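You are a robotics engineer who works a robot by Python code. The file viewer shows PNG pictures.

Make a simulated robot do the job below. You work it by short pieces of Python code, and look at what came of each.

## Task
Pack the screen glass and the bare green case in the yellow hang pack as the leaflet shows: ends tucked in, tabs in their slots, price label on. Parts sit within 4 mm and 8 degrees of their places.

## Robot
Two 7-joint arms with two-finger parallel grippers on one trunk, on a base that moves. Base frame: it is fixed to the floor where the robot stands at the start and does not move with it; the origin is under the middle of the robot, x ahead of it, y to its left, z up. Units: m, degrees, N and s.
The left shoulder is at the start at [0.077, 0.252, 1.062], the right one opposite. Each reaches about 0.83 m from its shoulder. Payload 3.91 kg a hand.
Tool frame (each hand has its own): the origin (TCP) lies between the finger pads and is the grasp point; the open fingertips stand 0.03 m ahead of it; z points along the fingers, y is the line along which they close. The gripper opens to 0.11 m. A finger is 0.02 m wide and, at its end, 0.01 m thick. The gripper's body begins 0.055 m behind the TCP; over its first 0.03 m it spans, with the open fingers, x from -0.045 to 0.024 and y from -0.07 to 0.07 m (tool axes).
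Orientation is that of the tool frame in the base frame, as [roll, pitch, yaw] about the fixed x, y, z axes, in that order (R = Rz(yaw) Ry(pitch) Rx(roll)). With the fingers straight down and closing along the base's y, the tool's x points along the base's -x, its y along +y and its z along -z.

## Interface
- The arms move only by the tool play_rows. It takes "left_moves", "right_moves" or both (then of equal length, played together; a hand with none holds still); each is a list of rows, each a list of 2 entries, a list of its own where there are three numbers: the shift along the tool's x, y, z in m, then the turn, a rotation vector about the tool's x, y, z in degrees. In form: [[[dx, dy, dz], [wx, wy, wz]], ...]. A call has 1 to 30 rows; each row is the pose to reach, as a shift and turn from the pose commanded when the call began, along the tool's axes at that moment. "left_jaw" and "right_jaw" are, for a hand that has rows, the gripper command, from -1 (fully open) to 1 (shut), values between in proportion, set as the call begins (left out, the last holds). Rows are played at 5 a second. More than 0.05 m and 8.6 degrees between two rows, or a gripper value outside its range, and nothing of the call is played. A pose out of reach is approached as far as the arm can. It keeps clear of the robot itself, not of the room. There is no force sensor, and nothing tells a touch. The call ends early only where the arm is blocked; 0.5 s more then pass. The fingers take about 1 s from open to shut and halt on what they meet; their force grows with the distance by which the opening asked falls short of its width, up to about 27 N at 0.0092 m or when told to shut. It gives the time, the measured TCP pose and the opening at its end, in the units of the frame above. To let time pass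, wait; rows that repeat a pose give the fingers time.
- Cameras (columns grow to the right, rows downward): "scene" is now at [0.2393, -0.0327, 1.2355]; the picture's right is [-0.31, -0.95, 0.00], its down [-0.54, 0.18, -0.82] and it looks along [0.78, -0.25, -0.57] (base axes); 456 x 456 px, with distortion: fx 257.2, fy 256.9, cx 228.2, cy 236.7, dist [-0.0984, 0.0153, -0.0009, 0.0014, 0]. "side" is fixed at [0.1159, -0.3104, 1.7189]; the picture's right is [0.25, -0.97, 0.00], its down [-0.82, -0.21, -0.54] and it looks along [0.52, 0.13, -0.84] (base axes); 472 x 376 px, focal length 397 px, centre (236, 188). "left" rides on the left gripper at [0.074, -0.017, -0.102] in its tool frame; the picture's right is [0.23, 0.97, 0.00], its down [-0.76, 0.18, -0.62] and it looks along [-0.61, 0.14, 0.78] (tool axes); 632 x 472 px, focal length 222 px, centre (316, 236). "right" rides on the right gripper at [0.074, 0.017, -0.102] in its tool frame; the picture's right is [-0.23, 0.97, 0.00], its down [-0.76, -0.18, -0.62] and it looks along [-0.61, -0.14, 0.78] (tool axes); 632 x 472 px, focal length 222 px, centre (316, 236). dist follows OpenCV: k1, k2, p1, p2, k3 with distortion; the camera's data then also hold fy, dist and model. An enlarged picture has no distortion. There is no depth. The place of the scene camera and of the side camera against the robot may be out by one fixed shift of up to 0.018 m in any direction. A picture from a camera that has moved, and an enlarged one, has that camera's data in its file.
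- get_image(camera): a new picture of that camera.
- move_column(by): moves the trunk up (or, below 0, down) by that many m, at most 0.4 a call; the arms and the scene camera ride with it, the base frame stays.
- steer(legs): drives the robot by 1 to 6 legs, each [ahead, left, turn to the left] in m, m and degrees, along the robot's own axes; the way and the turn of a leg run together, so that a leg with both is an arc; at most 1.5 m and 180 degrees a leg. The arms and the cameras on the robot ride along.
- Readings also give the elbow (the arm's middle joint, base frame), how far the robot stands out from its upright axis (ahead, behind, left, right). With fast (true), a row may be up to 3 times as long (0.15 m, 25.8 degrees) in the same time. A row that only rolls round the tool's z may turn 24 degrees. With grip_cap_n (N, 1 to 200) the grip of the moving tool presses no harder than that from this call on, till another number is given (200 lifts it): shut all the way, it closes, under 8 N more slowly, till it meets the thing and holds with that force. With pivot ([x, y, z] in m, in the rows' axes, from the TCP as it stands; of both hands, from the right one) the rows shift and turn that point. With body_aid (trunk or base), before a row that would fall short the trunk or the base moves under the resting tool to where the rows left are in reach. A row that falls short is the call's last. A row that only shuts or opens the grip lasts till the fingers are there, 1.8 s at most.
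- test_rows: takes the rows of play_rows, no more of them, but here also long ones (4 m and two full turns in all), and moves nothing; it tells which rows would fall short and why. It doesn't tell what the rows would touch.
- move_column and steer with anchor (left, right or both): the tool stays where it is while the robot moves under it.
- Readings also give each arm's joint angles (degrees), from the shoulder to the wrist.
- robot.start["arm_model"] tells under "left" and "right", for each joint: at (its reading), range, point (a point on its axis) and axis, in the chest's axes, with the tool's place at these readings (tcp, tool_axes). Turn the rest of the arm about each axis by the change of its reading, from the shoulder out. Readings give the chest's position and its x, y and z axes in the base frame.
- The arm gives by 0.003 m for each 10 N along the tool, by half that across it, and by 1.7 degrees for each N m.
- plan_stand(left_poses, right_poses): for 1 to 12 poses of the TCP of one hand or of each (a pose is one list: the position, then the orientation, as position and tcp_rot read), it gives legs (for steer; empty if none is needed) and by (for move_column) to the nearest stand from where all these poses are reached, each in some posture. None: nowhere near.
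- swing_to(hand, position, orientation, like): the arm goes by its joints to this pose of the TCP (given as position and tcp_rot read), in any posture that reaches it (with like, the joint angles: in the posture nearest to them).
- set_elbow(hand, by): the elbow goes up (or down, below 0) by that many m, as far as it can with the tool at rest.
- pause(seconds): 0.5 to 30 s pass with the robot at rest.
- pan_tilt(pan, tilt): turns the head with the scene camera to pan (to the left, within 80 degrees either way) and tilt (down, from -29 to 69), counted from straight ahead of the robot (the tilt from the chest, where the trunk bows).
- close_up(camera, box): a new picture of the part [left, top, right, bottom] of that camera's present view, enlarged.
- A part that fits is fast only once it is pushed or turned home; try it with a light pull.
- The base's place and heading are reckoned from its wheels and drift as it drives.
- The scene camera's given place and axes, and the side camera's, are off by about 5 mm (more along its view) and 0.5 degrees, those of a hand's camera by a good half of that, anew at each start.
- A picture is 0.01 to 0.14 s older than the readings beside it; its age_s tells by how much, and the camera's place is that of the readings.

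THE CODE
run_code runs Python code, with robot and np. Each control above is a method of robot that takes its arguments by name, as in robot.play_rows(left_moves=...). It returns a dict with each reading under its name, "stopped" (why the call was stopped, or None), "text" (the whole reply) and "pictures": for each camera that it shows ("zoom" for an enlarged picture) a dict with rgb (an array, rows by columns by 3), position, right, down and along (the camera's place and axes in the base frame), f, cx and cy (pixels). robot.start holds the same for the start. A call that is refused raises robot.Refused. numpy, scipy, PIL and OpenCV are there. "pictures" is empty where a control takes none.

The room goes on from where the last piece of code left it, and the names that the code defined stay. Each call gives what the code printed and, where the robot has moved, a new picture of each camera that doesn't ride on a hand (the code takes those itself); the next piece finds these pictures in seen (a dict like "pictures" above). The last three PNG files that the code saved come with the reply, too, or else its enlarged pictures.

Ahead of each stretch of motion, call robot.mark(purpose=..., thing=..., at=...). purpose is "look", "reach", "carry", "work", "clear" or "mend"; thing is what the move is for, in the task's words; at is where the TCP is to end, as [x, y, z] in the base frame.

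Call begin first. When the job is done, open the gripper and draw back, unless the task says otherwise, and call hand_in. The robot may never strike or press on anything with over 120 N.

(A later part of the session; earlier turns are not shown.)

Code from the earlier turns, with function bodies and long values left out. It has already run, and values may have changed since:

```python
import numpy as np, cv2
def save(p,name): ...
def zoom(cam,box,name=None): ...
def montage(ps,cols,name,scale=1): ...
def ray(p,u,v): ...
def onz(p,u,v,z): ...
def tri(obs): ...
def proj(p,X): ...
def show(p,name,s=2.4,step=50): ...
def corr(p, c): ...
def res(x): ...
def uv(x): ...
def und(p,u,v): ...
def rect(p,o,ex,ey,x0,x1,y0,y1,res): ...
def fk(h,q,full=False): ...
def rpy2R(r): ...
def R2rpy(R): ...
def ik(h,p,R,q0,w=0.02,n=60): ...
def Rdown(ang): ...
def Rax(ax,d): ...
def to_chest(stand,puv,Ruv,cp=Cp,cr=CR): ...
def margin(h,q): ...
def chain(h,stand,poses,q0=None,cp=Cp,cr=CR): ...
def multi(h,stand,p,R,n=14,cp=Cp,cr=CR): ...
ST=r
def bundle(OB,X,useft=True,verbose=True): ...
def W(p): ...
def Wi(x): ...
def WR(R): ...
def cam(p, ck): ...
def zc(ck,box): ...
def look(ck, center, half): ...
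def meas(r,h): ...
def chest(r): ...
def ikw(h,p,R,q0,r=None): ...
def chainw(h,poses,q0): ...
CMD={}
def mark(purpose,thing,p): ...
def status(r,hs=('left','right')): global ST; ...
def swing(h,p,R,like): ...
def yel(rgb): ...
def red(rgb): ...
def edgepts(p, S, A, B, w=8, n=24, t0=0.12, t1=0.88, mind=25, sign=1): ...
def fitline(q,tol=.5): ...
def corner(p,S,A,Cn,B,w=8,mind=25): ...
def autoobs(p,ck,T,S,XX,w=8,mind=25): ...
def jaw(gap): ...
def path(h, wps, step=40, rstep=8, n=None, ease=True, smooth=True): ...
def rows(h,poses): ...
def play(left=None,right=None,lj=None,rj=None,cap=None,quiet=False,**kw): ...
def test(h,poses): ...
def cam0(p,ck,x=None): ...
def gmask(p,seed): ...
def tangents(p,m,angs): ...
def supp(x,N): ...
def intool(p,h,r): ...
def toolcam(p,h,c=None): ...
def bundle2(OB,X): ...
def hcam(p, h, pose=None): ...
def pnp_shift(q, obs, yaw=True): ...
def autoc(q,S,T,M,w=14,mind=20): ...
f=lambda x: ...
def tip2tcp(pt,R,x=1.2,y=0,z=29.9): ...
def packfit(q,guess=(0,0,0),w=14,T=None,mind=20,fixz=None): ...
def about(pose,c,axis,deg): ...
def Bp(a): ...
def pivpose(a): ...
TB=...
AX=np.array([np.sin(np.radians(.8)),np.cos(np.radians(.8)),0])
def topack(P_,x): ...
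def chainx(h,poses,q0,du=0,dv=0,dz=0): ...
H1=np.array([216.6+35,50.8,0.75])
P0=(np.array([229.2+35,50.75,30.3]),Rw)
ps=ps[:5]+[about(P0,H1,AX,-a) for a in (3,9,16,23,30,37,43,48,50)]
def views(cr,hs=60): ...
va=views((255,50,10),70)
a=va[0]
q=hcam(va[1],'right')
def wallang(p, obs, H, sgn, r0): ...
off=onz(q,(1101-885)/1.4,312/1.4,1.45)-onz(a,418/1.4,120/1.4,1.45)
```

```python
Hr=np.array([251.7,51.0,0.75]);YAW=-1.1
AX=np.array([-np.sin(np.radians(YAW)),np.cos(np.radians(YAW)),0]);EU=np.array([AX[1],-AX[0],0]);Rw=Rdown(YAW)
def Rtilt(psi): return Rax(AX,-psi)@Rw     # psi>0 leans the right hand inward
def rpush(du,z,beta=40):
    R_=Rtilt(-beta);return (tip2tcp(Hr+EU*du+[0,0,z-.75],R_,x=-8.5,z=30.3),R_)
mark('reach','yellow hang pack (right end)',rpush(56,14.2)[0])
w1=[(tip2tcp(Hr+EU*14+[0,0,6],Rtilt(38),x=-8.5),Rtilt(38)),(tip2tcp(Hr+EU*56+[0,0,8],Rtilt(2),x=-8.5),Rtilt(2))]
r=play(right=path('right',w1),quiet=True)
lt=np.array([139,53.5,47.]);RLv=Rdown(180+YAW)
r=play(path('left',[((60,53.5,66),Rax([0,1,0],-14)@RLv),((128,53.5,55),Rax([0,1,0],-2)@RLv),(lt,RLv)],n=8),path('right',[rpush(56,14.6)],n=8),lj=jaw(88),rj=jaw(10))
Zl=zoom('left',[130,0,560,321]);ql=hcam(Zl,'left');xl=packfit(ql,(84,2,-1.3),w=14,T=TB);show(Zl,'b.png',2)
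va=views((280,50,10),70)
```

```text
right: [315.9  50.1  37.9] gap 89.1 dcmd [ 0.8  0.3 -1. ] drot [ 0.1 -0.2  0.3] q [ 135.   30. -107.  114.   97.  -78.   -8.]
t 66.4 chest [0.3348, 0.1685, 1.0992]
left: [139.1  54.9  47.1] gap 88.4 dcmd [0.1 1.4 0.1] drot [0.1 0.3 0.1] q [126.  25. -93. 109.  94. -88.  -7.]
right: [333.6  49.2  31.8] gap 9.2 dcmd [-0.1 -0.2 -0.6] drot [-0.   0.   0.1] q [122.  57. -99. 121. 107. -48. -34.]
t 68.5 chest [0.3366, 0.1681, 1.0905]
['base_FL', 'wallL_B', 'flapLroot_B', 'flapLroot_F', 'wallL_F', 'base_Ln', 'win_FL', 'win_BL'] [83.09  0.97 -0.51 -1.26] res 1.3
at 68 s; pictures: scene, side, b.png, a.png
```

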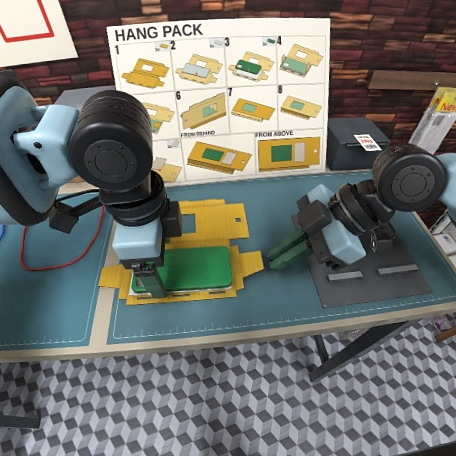

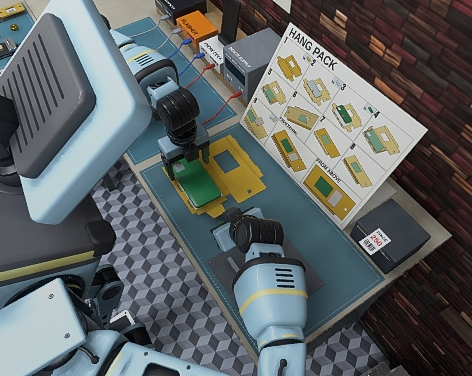

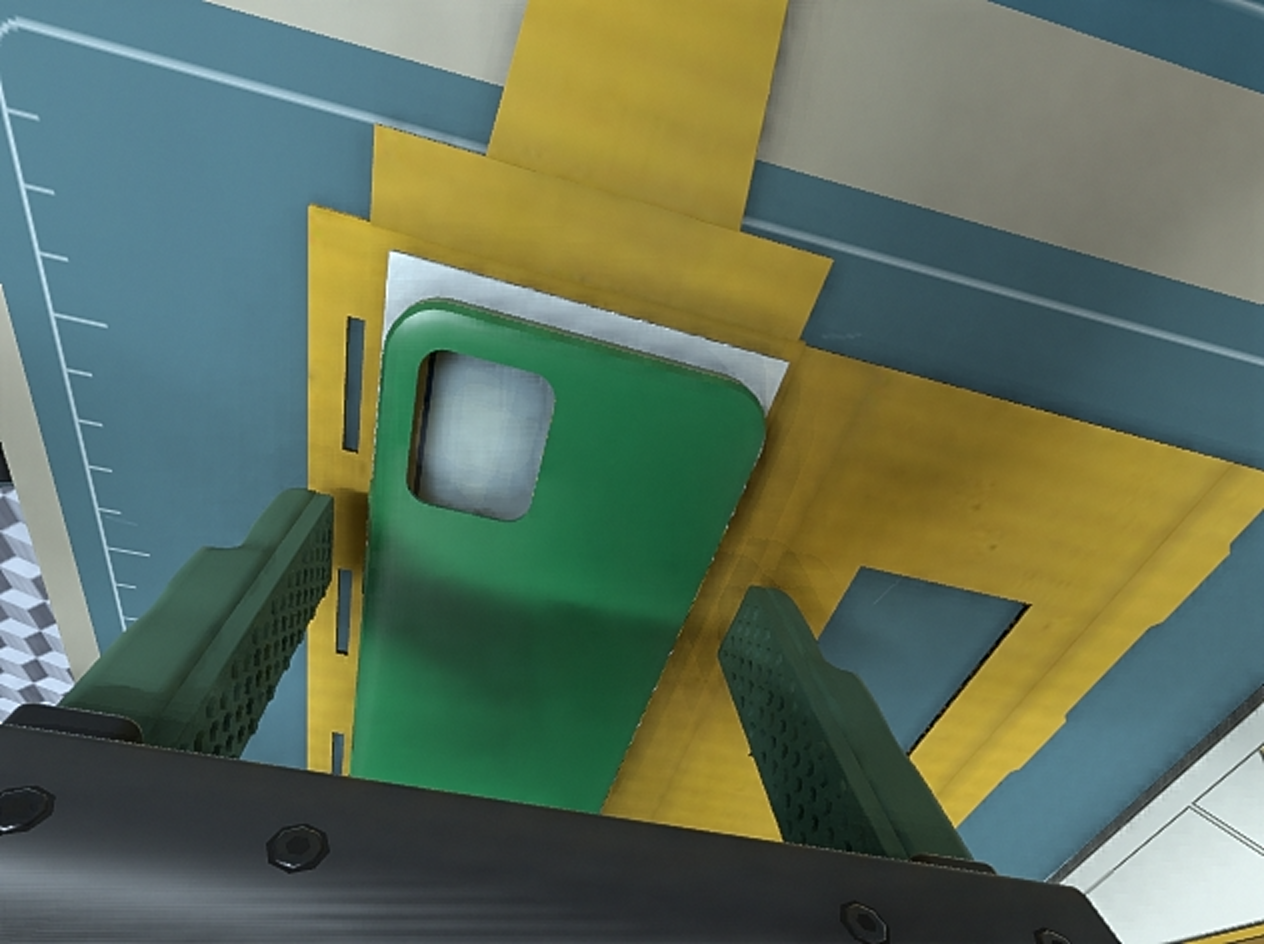

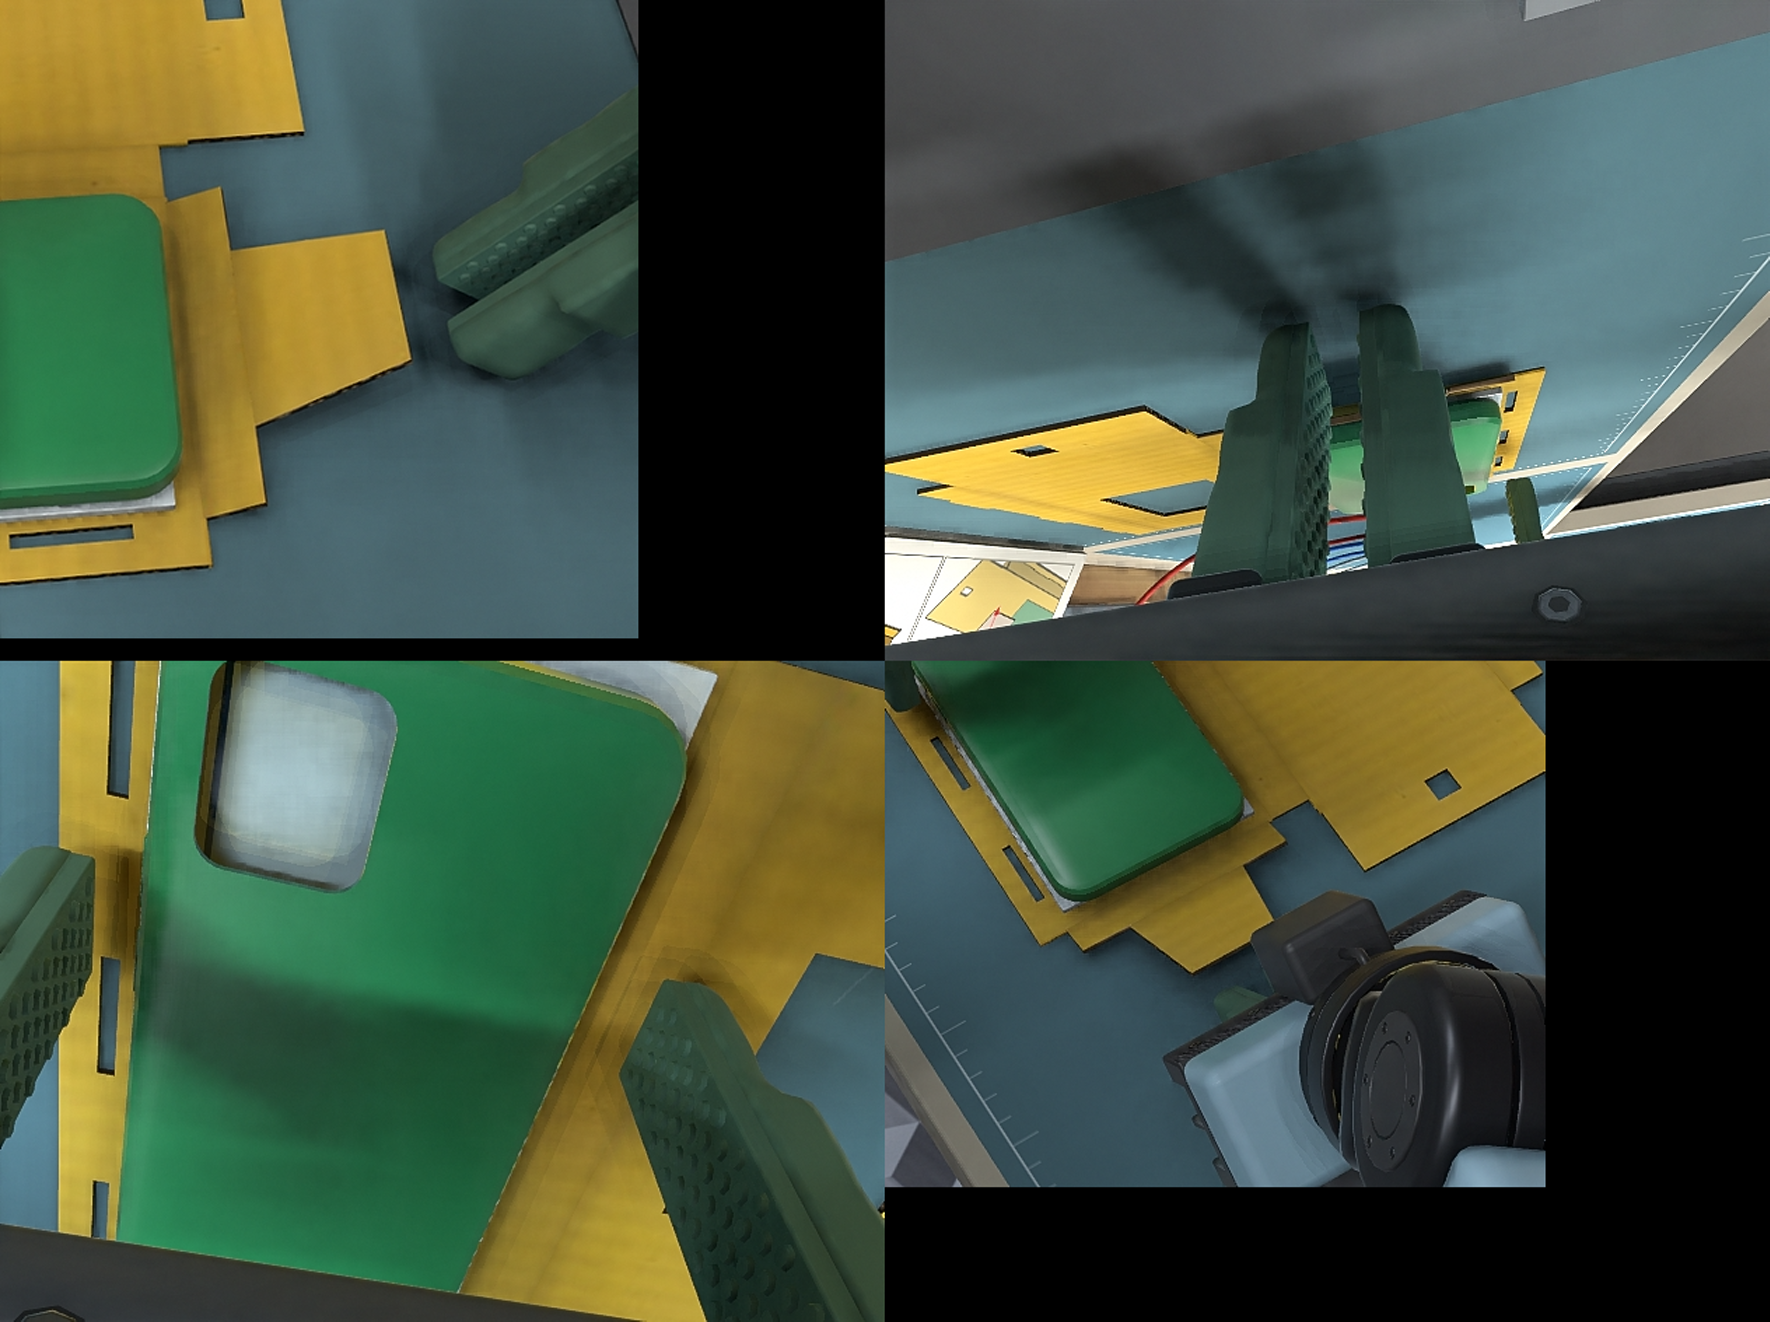

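```python
lt=np.array([139,51.3,29.3])
mark('work','yellow hang pack (hold the base down)',lt)
r=play(left=path('left',[(lt+[0,0,10],RLv),(lt,RLv)],n=4),quiet=True)
mark('work','yellow hang pack (fold up the right end)',rpush(-2.7,13.8)[0])
r=play(right=[rpush(d,13.8) for d in (52,44,35,27,22)])
va=views((270,50,15),60)
```

```text
left: [139.   52.7  32.7] gap 88.4 dcmd [0.  1.4 3.4] drot [0.2 0.2 0.1] q [125.  25. -94. 110.  92. -87.  -6.]
t 69.4 chest [0.3363, 0.1681, 1.0906]
left: [139.   52.7  32.7] gap 88.4 dcmd [0.  1.4 3.4] drot [0.1 0.2 0.1] q [125.  25. -94. 110.  92. -87.  -6.]
right: [299.8  50.2  31.3] gap 9.2 dcmd [ 0.1  0.2 -0.3] drot [-0.  -0.  -0.1] q [121.  51. -99. 120. 104. -46. -28.]
t 70.8 chest [0.3362, 0.168, 1.0905]
at 71 s; pictures: scene, side, a.png
```

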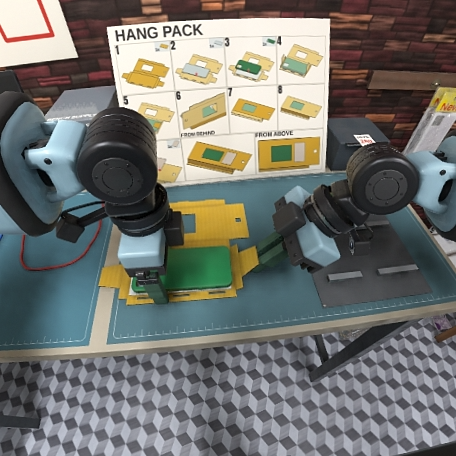

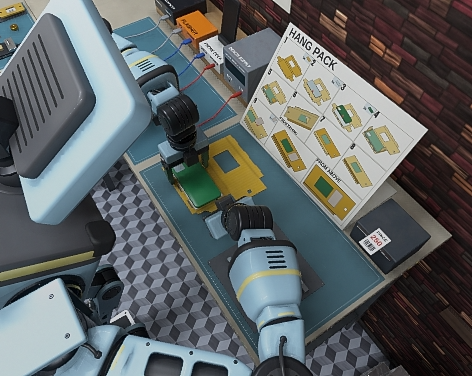

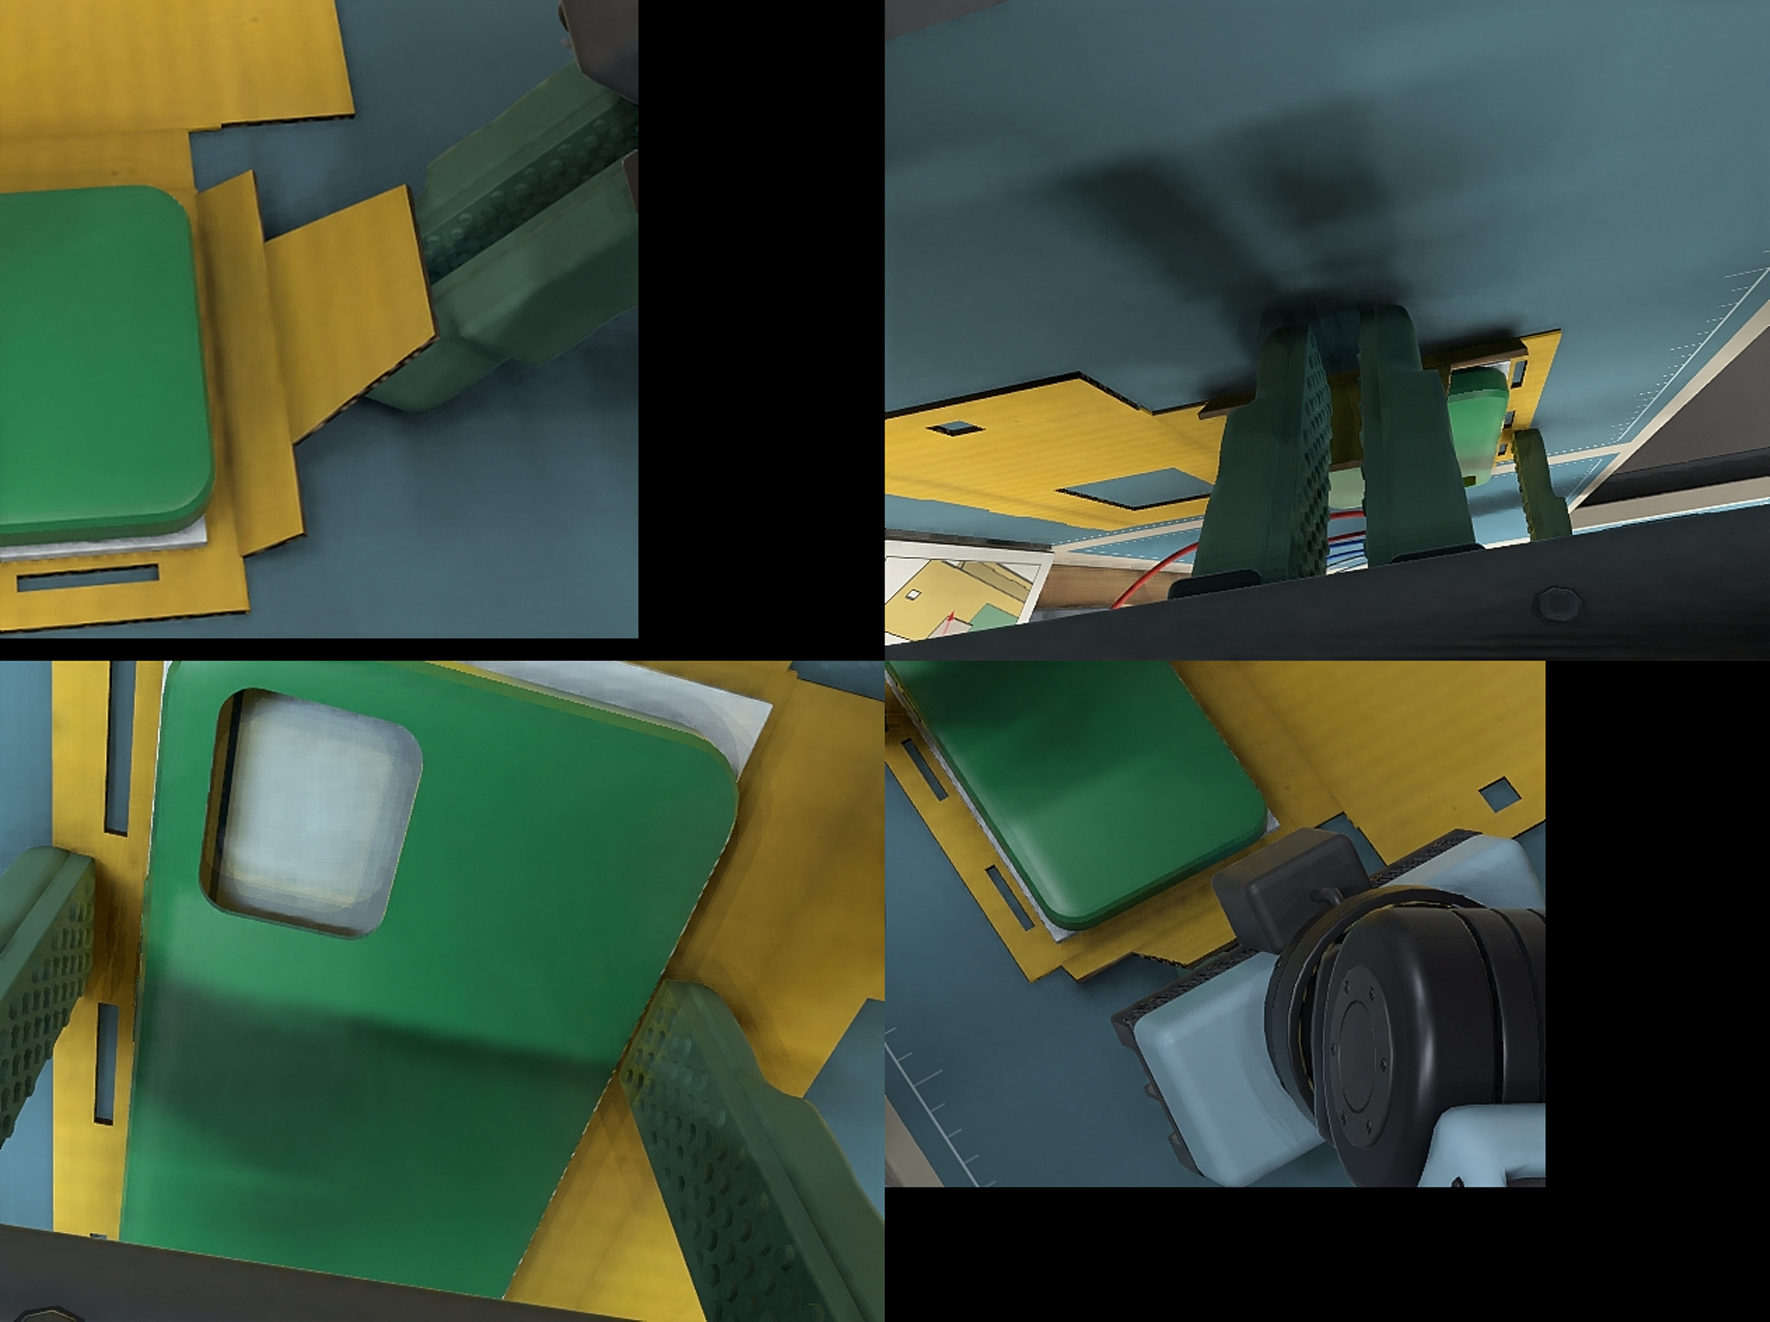

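```python
r=play(right=[rpush(d,z,b) for d,z,b in ((17,13.6,39),(11,13.2,37),(5.5,12.6,35),(1.5,12.2,33),(-1,12,33))])
va=views((255,50,15),55)
```

```text
left: [138.9  52.4  32.5] gap 88.4 dcmd [-0.1  1.1  3.2] drot [0.  0.4 0.1] q [125.  25. -94. 110.  92. -87.  -6.]
right: [279.9  51.9  35.1] gap 9.2 dcmd [5.6 1.3 2.3] drot [ 0.2 -0.2 -0.2] q [ 126.   44. -101.  119.  100.  -50.  -19.]
t 72.3 chest [0.336, 0.1681, 1.0908]
at 72 s; pictures: scene, side, a.png
```

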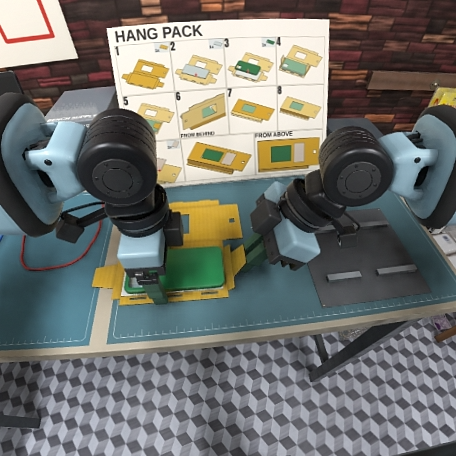

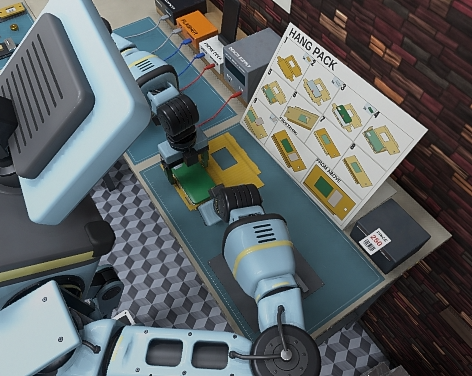

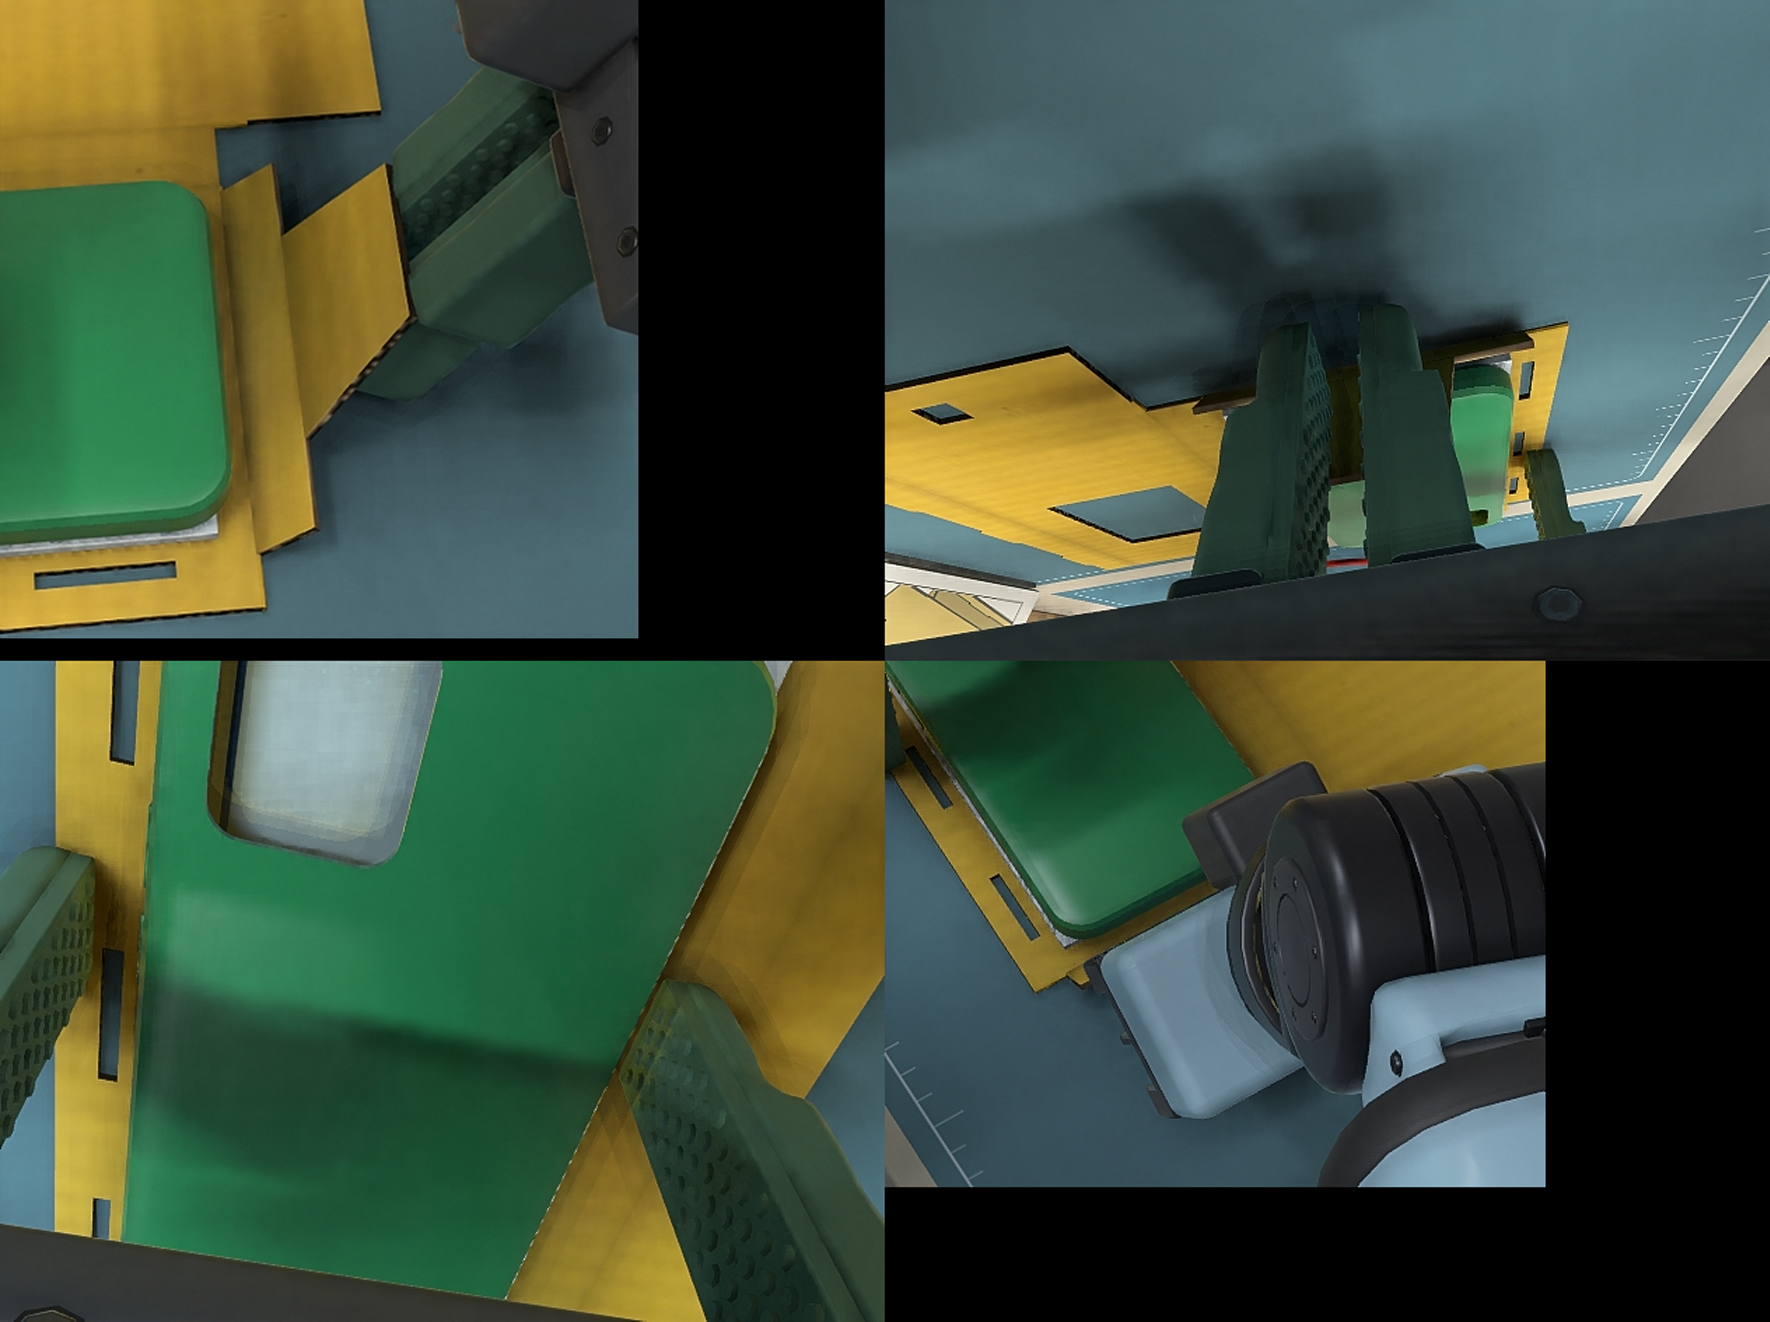

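```python
a=va[0];xs=packfit(look('scene',(170,80,5),150),(75,1.4,-1.3),w=12,T=TB,fixz=0)
FRs=onz(a,266/1.4,606/1.4,1.45);print('base FR',FRs,'hang',onz(a,380/1.4,110/1.4,1.45))
c=np.array([83.7,49.5,1.45])
def frompack(P_,x): return (np.array(P_,float)-c)@Rax([0,0,1],x[3]).T+c+x[:3]
def onv(p,u,v,x,vv):
    o,d=ray(p,u,v);n=Rax([0,0,1],x[3])@[0,1,0];P_=frompack([0,vv,0],x);return topack(o+d*((P_-o)@n)/(d@n),x)
for nm,px,vv in (('wallF',(315,527),8.4),('wallB',(273,165),90.8),('rootF',(306,437),26.7),('rootB',(283,237),72.7),('tipF',(410,318),33),('tipB',(386,164),66.4)):
    print(nm,onv(a,px[0]/1.4,px[1]/1.4,xs,vv))
pm,Rm=meas(ST,'right');print('corner',topack(pm+Rm@[-8.5,0,30.3]-[1,1.3,0],xs),'lower',topack(pm+Rm@[10.7,0,30.3]-[1,1.3,0],xs))
b=zoom('right',[250,180,400,292]);a2=look('scene',(255,40,15),25);montage([b,a2],2,'a.png',1.6)
```

```text
['base_FL', 'base_FR', 'flapLroot_B', 'flapL_B', 'flapL_F', 'flapLroot_F', 'wallL_F', 'base_Ln', 'hang_B', 'fw_Rroot'] [72.69  1.88  0.   -1.12] res 1.2
base FR [239.0818  -1.7416   1.45  ] hang [276.0322 109.0788   1.45  ]
wallF [177.3   8.4  10.3]
wallB [177.4  90.8   9.8]
rootF [177.5  26.7  10.7]
rootB [177.7  72.7   9.9]
tipF [196.4  33.   39.2]
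tipB [196.3  66.4  40.5]
corner [182.7  51.2  14.2] lower [198.8  51.2   3.8]
at 72 s; pictures: none, as the robot has not moved
```

```python
Hr=np.array([240.5,51.4,0.75])
def rarc(phi,rr,beta): return rpush(rr*np.cos(np.radians(phi)),.75+rr*np.sin(np.radians(phi)),beta)
mark('mend','yellow hang pack (fold up the right end)',rarc(105,18,38)[0])
ps=[rarc(40.5,23,34),rarc(43,26,35),rarc(52,25,37),rarc(63,23,38),rarc(74,20.5,38)]
r=play(right=ps)
va=views((250,50,15),55)
```

```text
left: [138.8  52.3  32.5] gap 88.4 dcmd [-0.2  1.   3.2] drot [0.  0.3 0.1] q [125.  25. -94. 110.  92. -87.  -6.]
right: [272.2  49.5  40.2] gap 9.2 dcmd [ 0.7 -1.3  1.1] drot [ 0.2 -0.  -0. ] q [124.  46. -99. 120. 100. -47. -21.]
t 73.8 chest [0.3362, 0.1682, 1.0926]
at 74 s; pictures: scene, side, a.png
```

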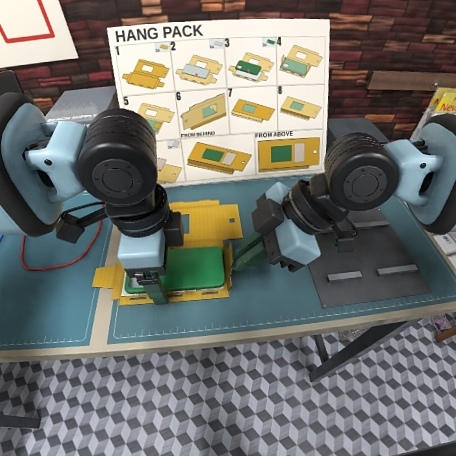

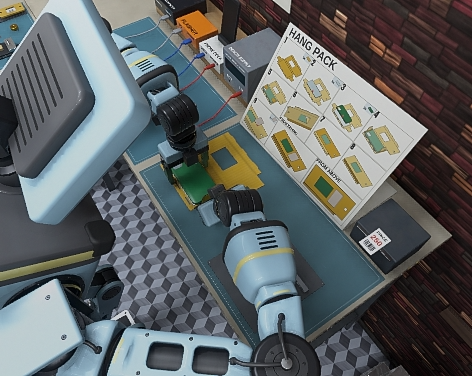

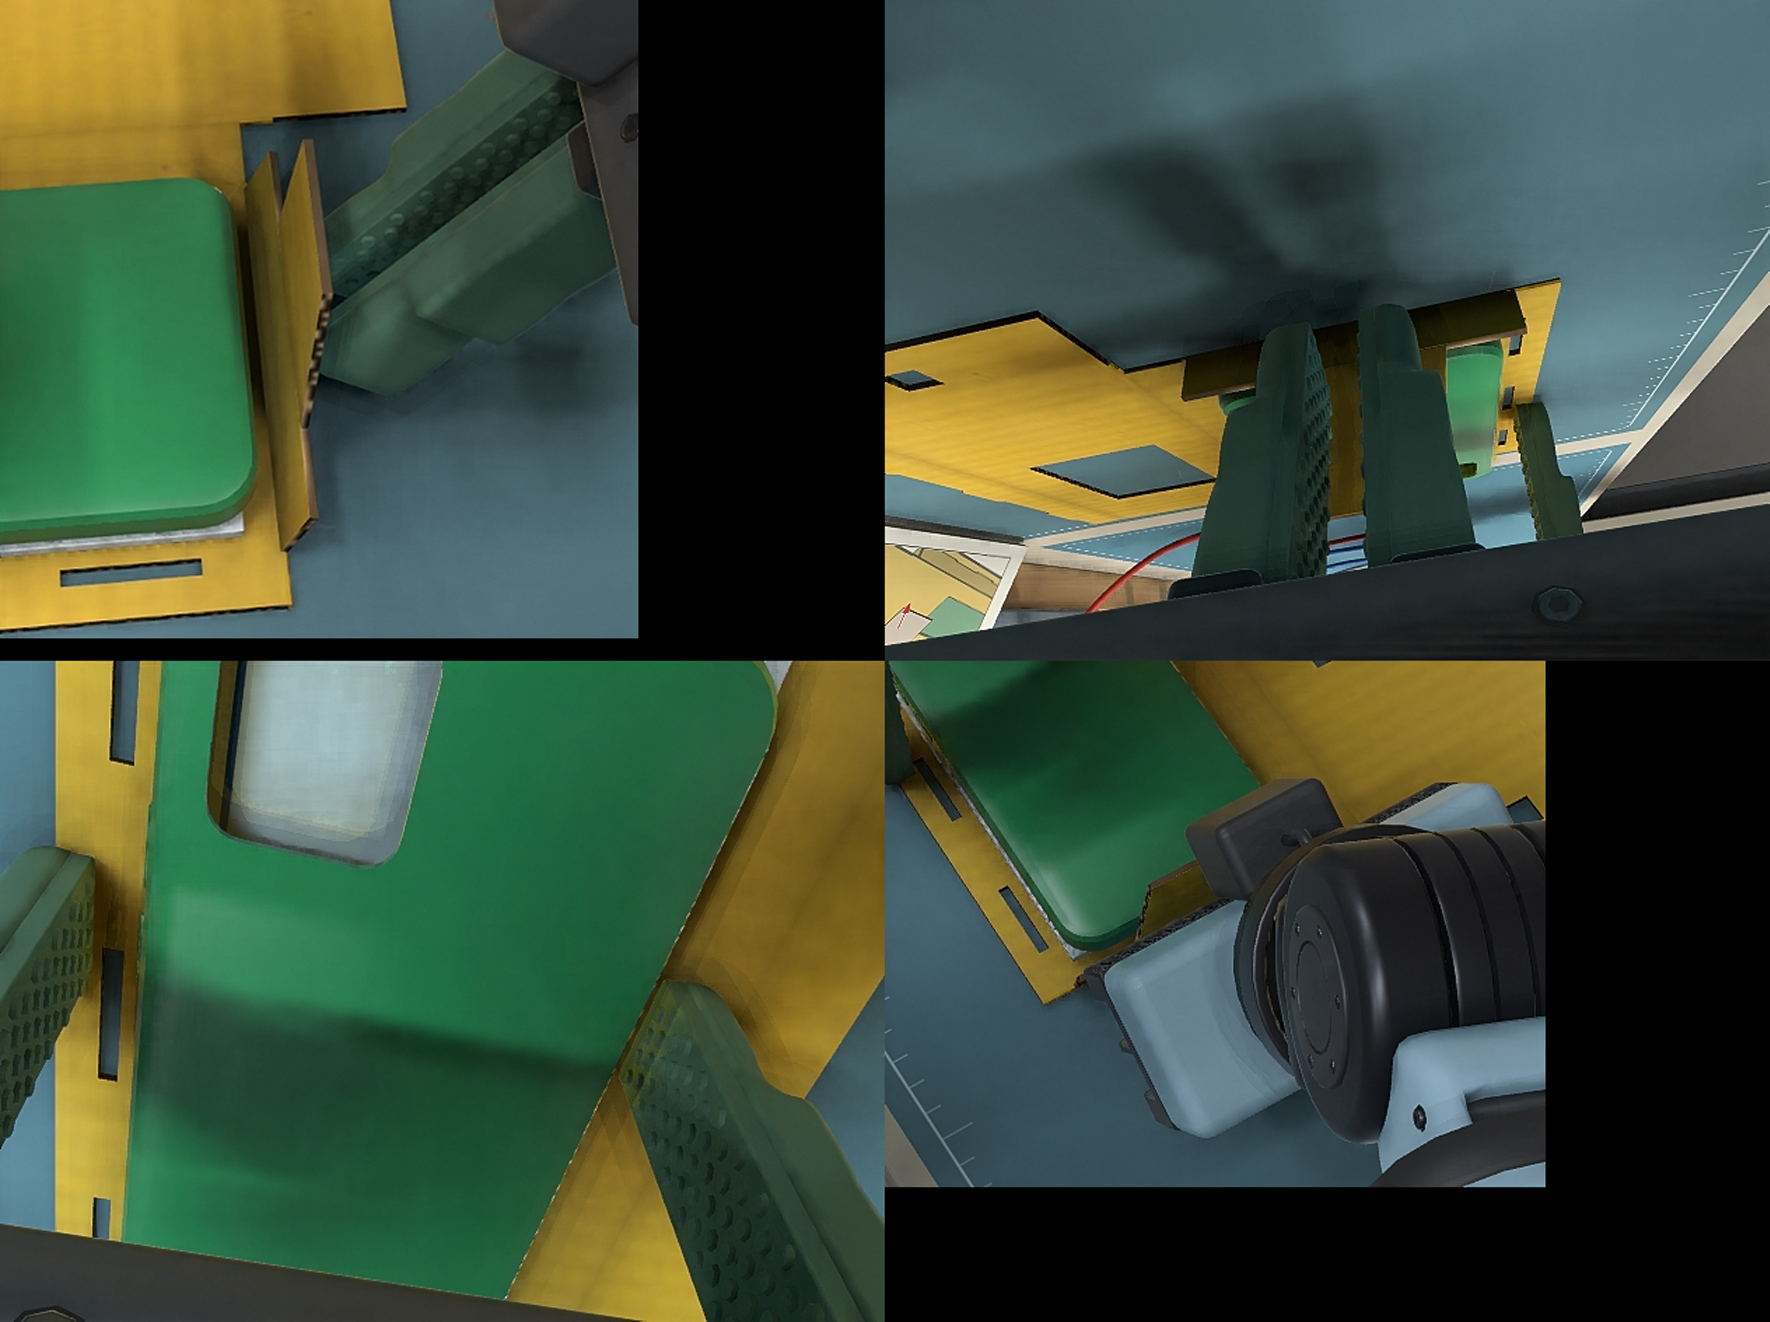

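```python
mark('work','yellow hang pack (fold up the right end)',rarc(106,18,38)[0])
r=play(right=[rarc(85,19.2,38),rarc(97,18.3,38),rarc(106,18,38)])
va=views((245,50,15),55)
```

```text
left: [138.8  52.3  32.5] gap 88.4 dcmd [-0.2  1.   3.2] drot [0.  0.3 0.1] q [125.  25. -94. 110.  92. -87.  -6.]
right: [262.6  51.5  38.7] gap 9.2 dcmd [1.7 0.5 2. ] drot [ 0.2  0.1 -0. ] q [123.  44. -99. 119.  99. -46. -19.]
t 74.7 chest [0.3362, 0.1683, 1.0926]
at 75 s; pictures: scene, side, a.png
```

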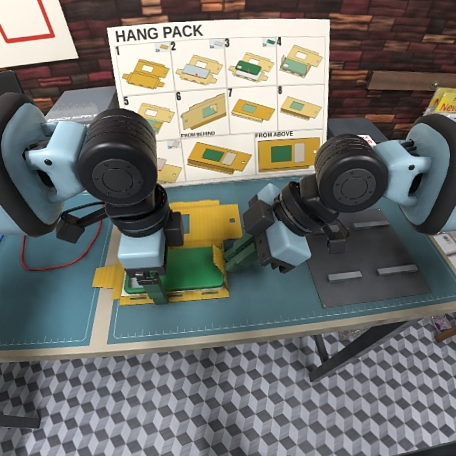

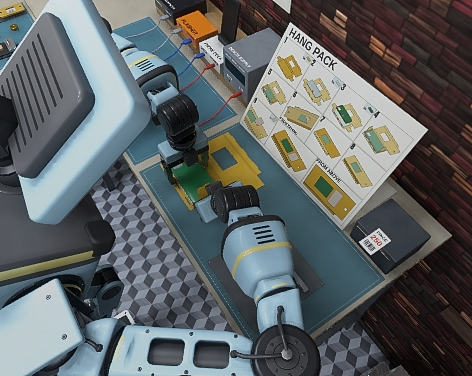

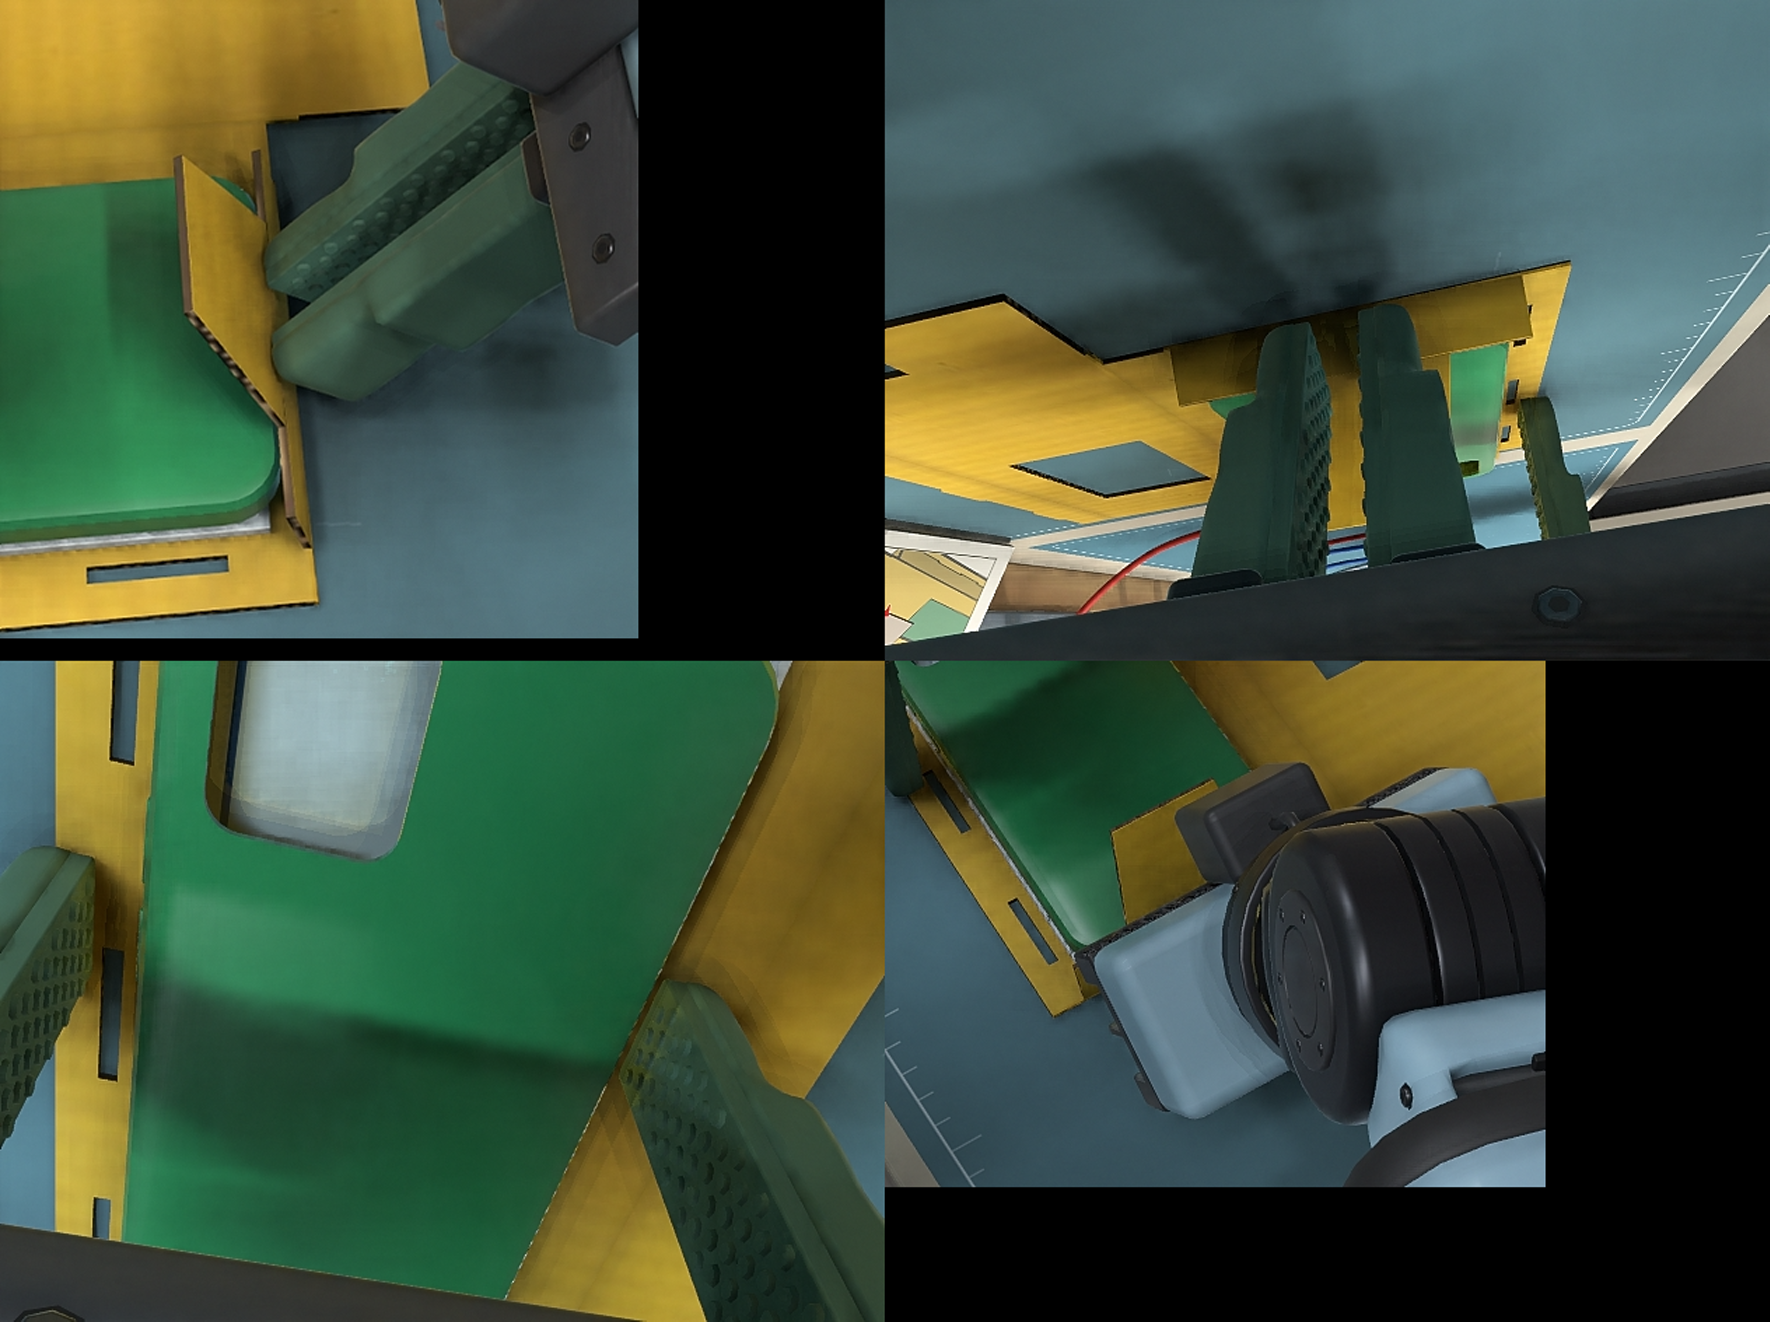

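```python
a=va[0];xs=packfit(look('scene',(170,80,5),150),(72.7,1.9,-1.1),w=8,T=TB,fixz=0)
for nm,px,vv in (('wallF top',(291,517),8.4),('wallF foot',(306,546),8.4),('wallB',(256,151),90.8),('rootF',(281,426),26.7),('tipF',(188,313),33),('tipB',(179,157),66.4)):
    print(nm,onv(a,px[0]/1.4,px[1]/1.4,xs,vv))
```

```text
['base_FL', 'base_FR', 'flapLroot_B', 'flapL_B', 'flapL_F', 'flapLroot_F', 'wallL_F', 'base_Ln', 'hang_B', 'fw_Rroot'] [72.6   1.78  0.   -1.09] res 1.1
wallF top [163.5   8.4  14.8]
wallF foot [166.2   8.4   2.9]
wallB [163.4  90.8  14.8]
rootF [163.2  26.7  15.4]
tipF [147.8  33.   46.3]
tipB [148.   66.4  47.2]
at 75 s; pictures: 301_zoom.png
```

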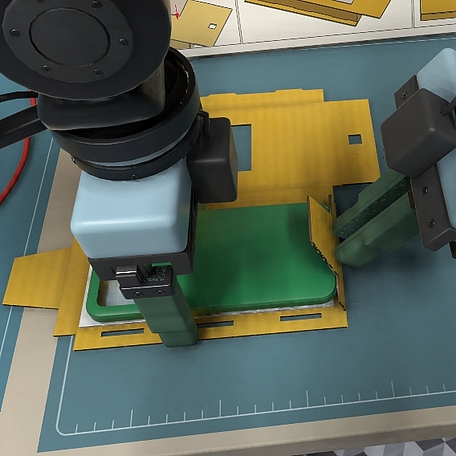

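```python
r=play(right=[rarc(110,18,38),rarc(114,18.2,38)],quiet=True)
a=look('scene',(245,50,15),55)
mark('reach','yellow hang pack (left end wall)',(60,53.3,30))
rp=path('right',[rpush(14,22,38),rpush(75,48,30)],n=7)
lp=path('left',[((139,51.3,29.3),RLv),((134,51.5,38),RLv),((70,53,40),RLv),((60,53.3,35.5),RLv)][1:],n=6)
lp=[CMD['left']]+lp
r=play(lp,rp)
b=look('scene',(245,50,15),55);montage([a,b],2,'b.png',1.6)
Zl=zoom('left',[185,110,465,319]);ql=hcam(Zl,'left');xl=packfit(ql,(72,1.5,-1.1),w=14);show(Zl,'a.png',2)
```

```text
right: [259.9  51.5  37.4] gap 9.2 dcmd [1.4 0.4 1.4] drot [ 0.3 -0.  -0.1] q [123.  44. -99. 119.  99. -46. -19.]
t 75.5 chest [0.3362, 0.1683, 1.0926]
left: [61.1 51.5 35.2] gap 88.4 dcmd [ 1.1 -1.8 -0.3] drot [0.  0.2 0. ] q [125.  39. -94. 117.  92. -87. -13.]
right: [337.8  50.8  69.4] gap 9.2 dcmd [-0.1  1.3 -0.6] drot [ 0.2 -0.1 -0.3] q [130.  53. -98. 121. 106. -59. -26.]
t 77.3 chest [0.3353, 0.1674, 1.0929]
['wallL_B', 'flapLroot_B', 'flapL_B', 'flapL_F', 'flapLroot_F', 'wallL_F'] [71.2   4.43  0.79 -1.13] res 0.5
at 77 s; pictures: scene, side, b.png, a.png
```

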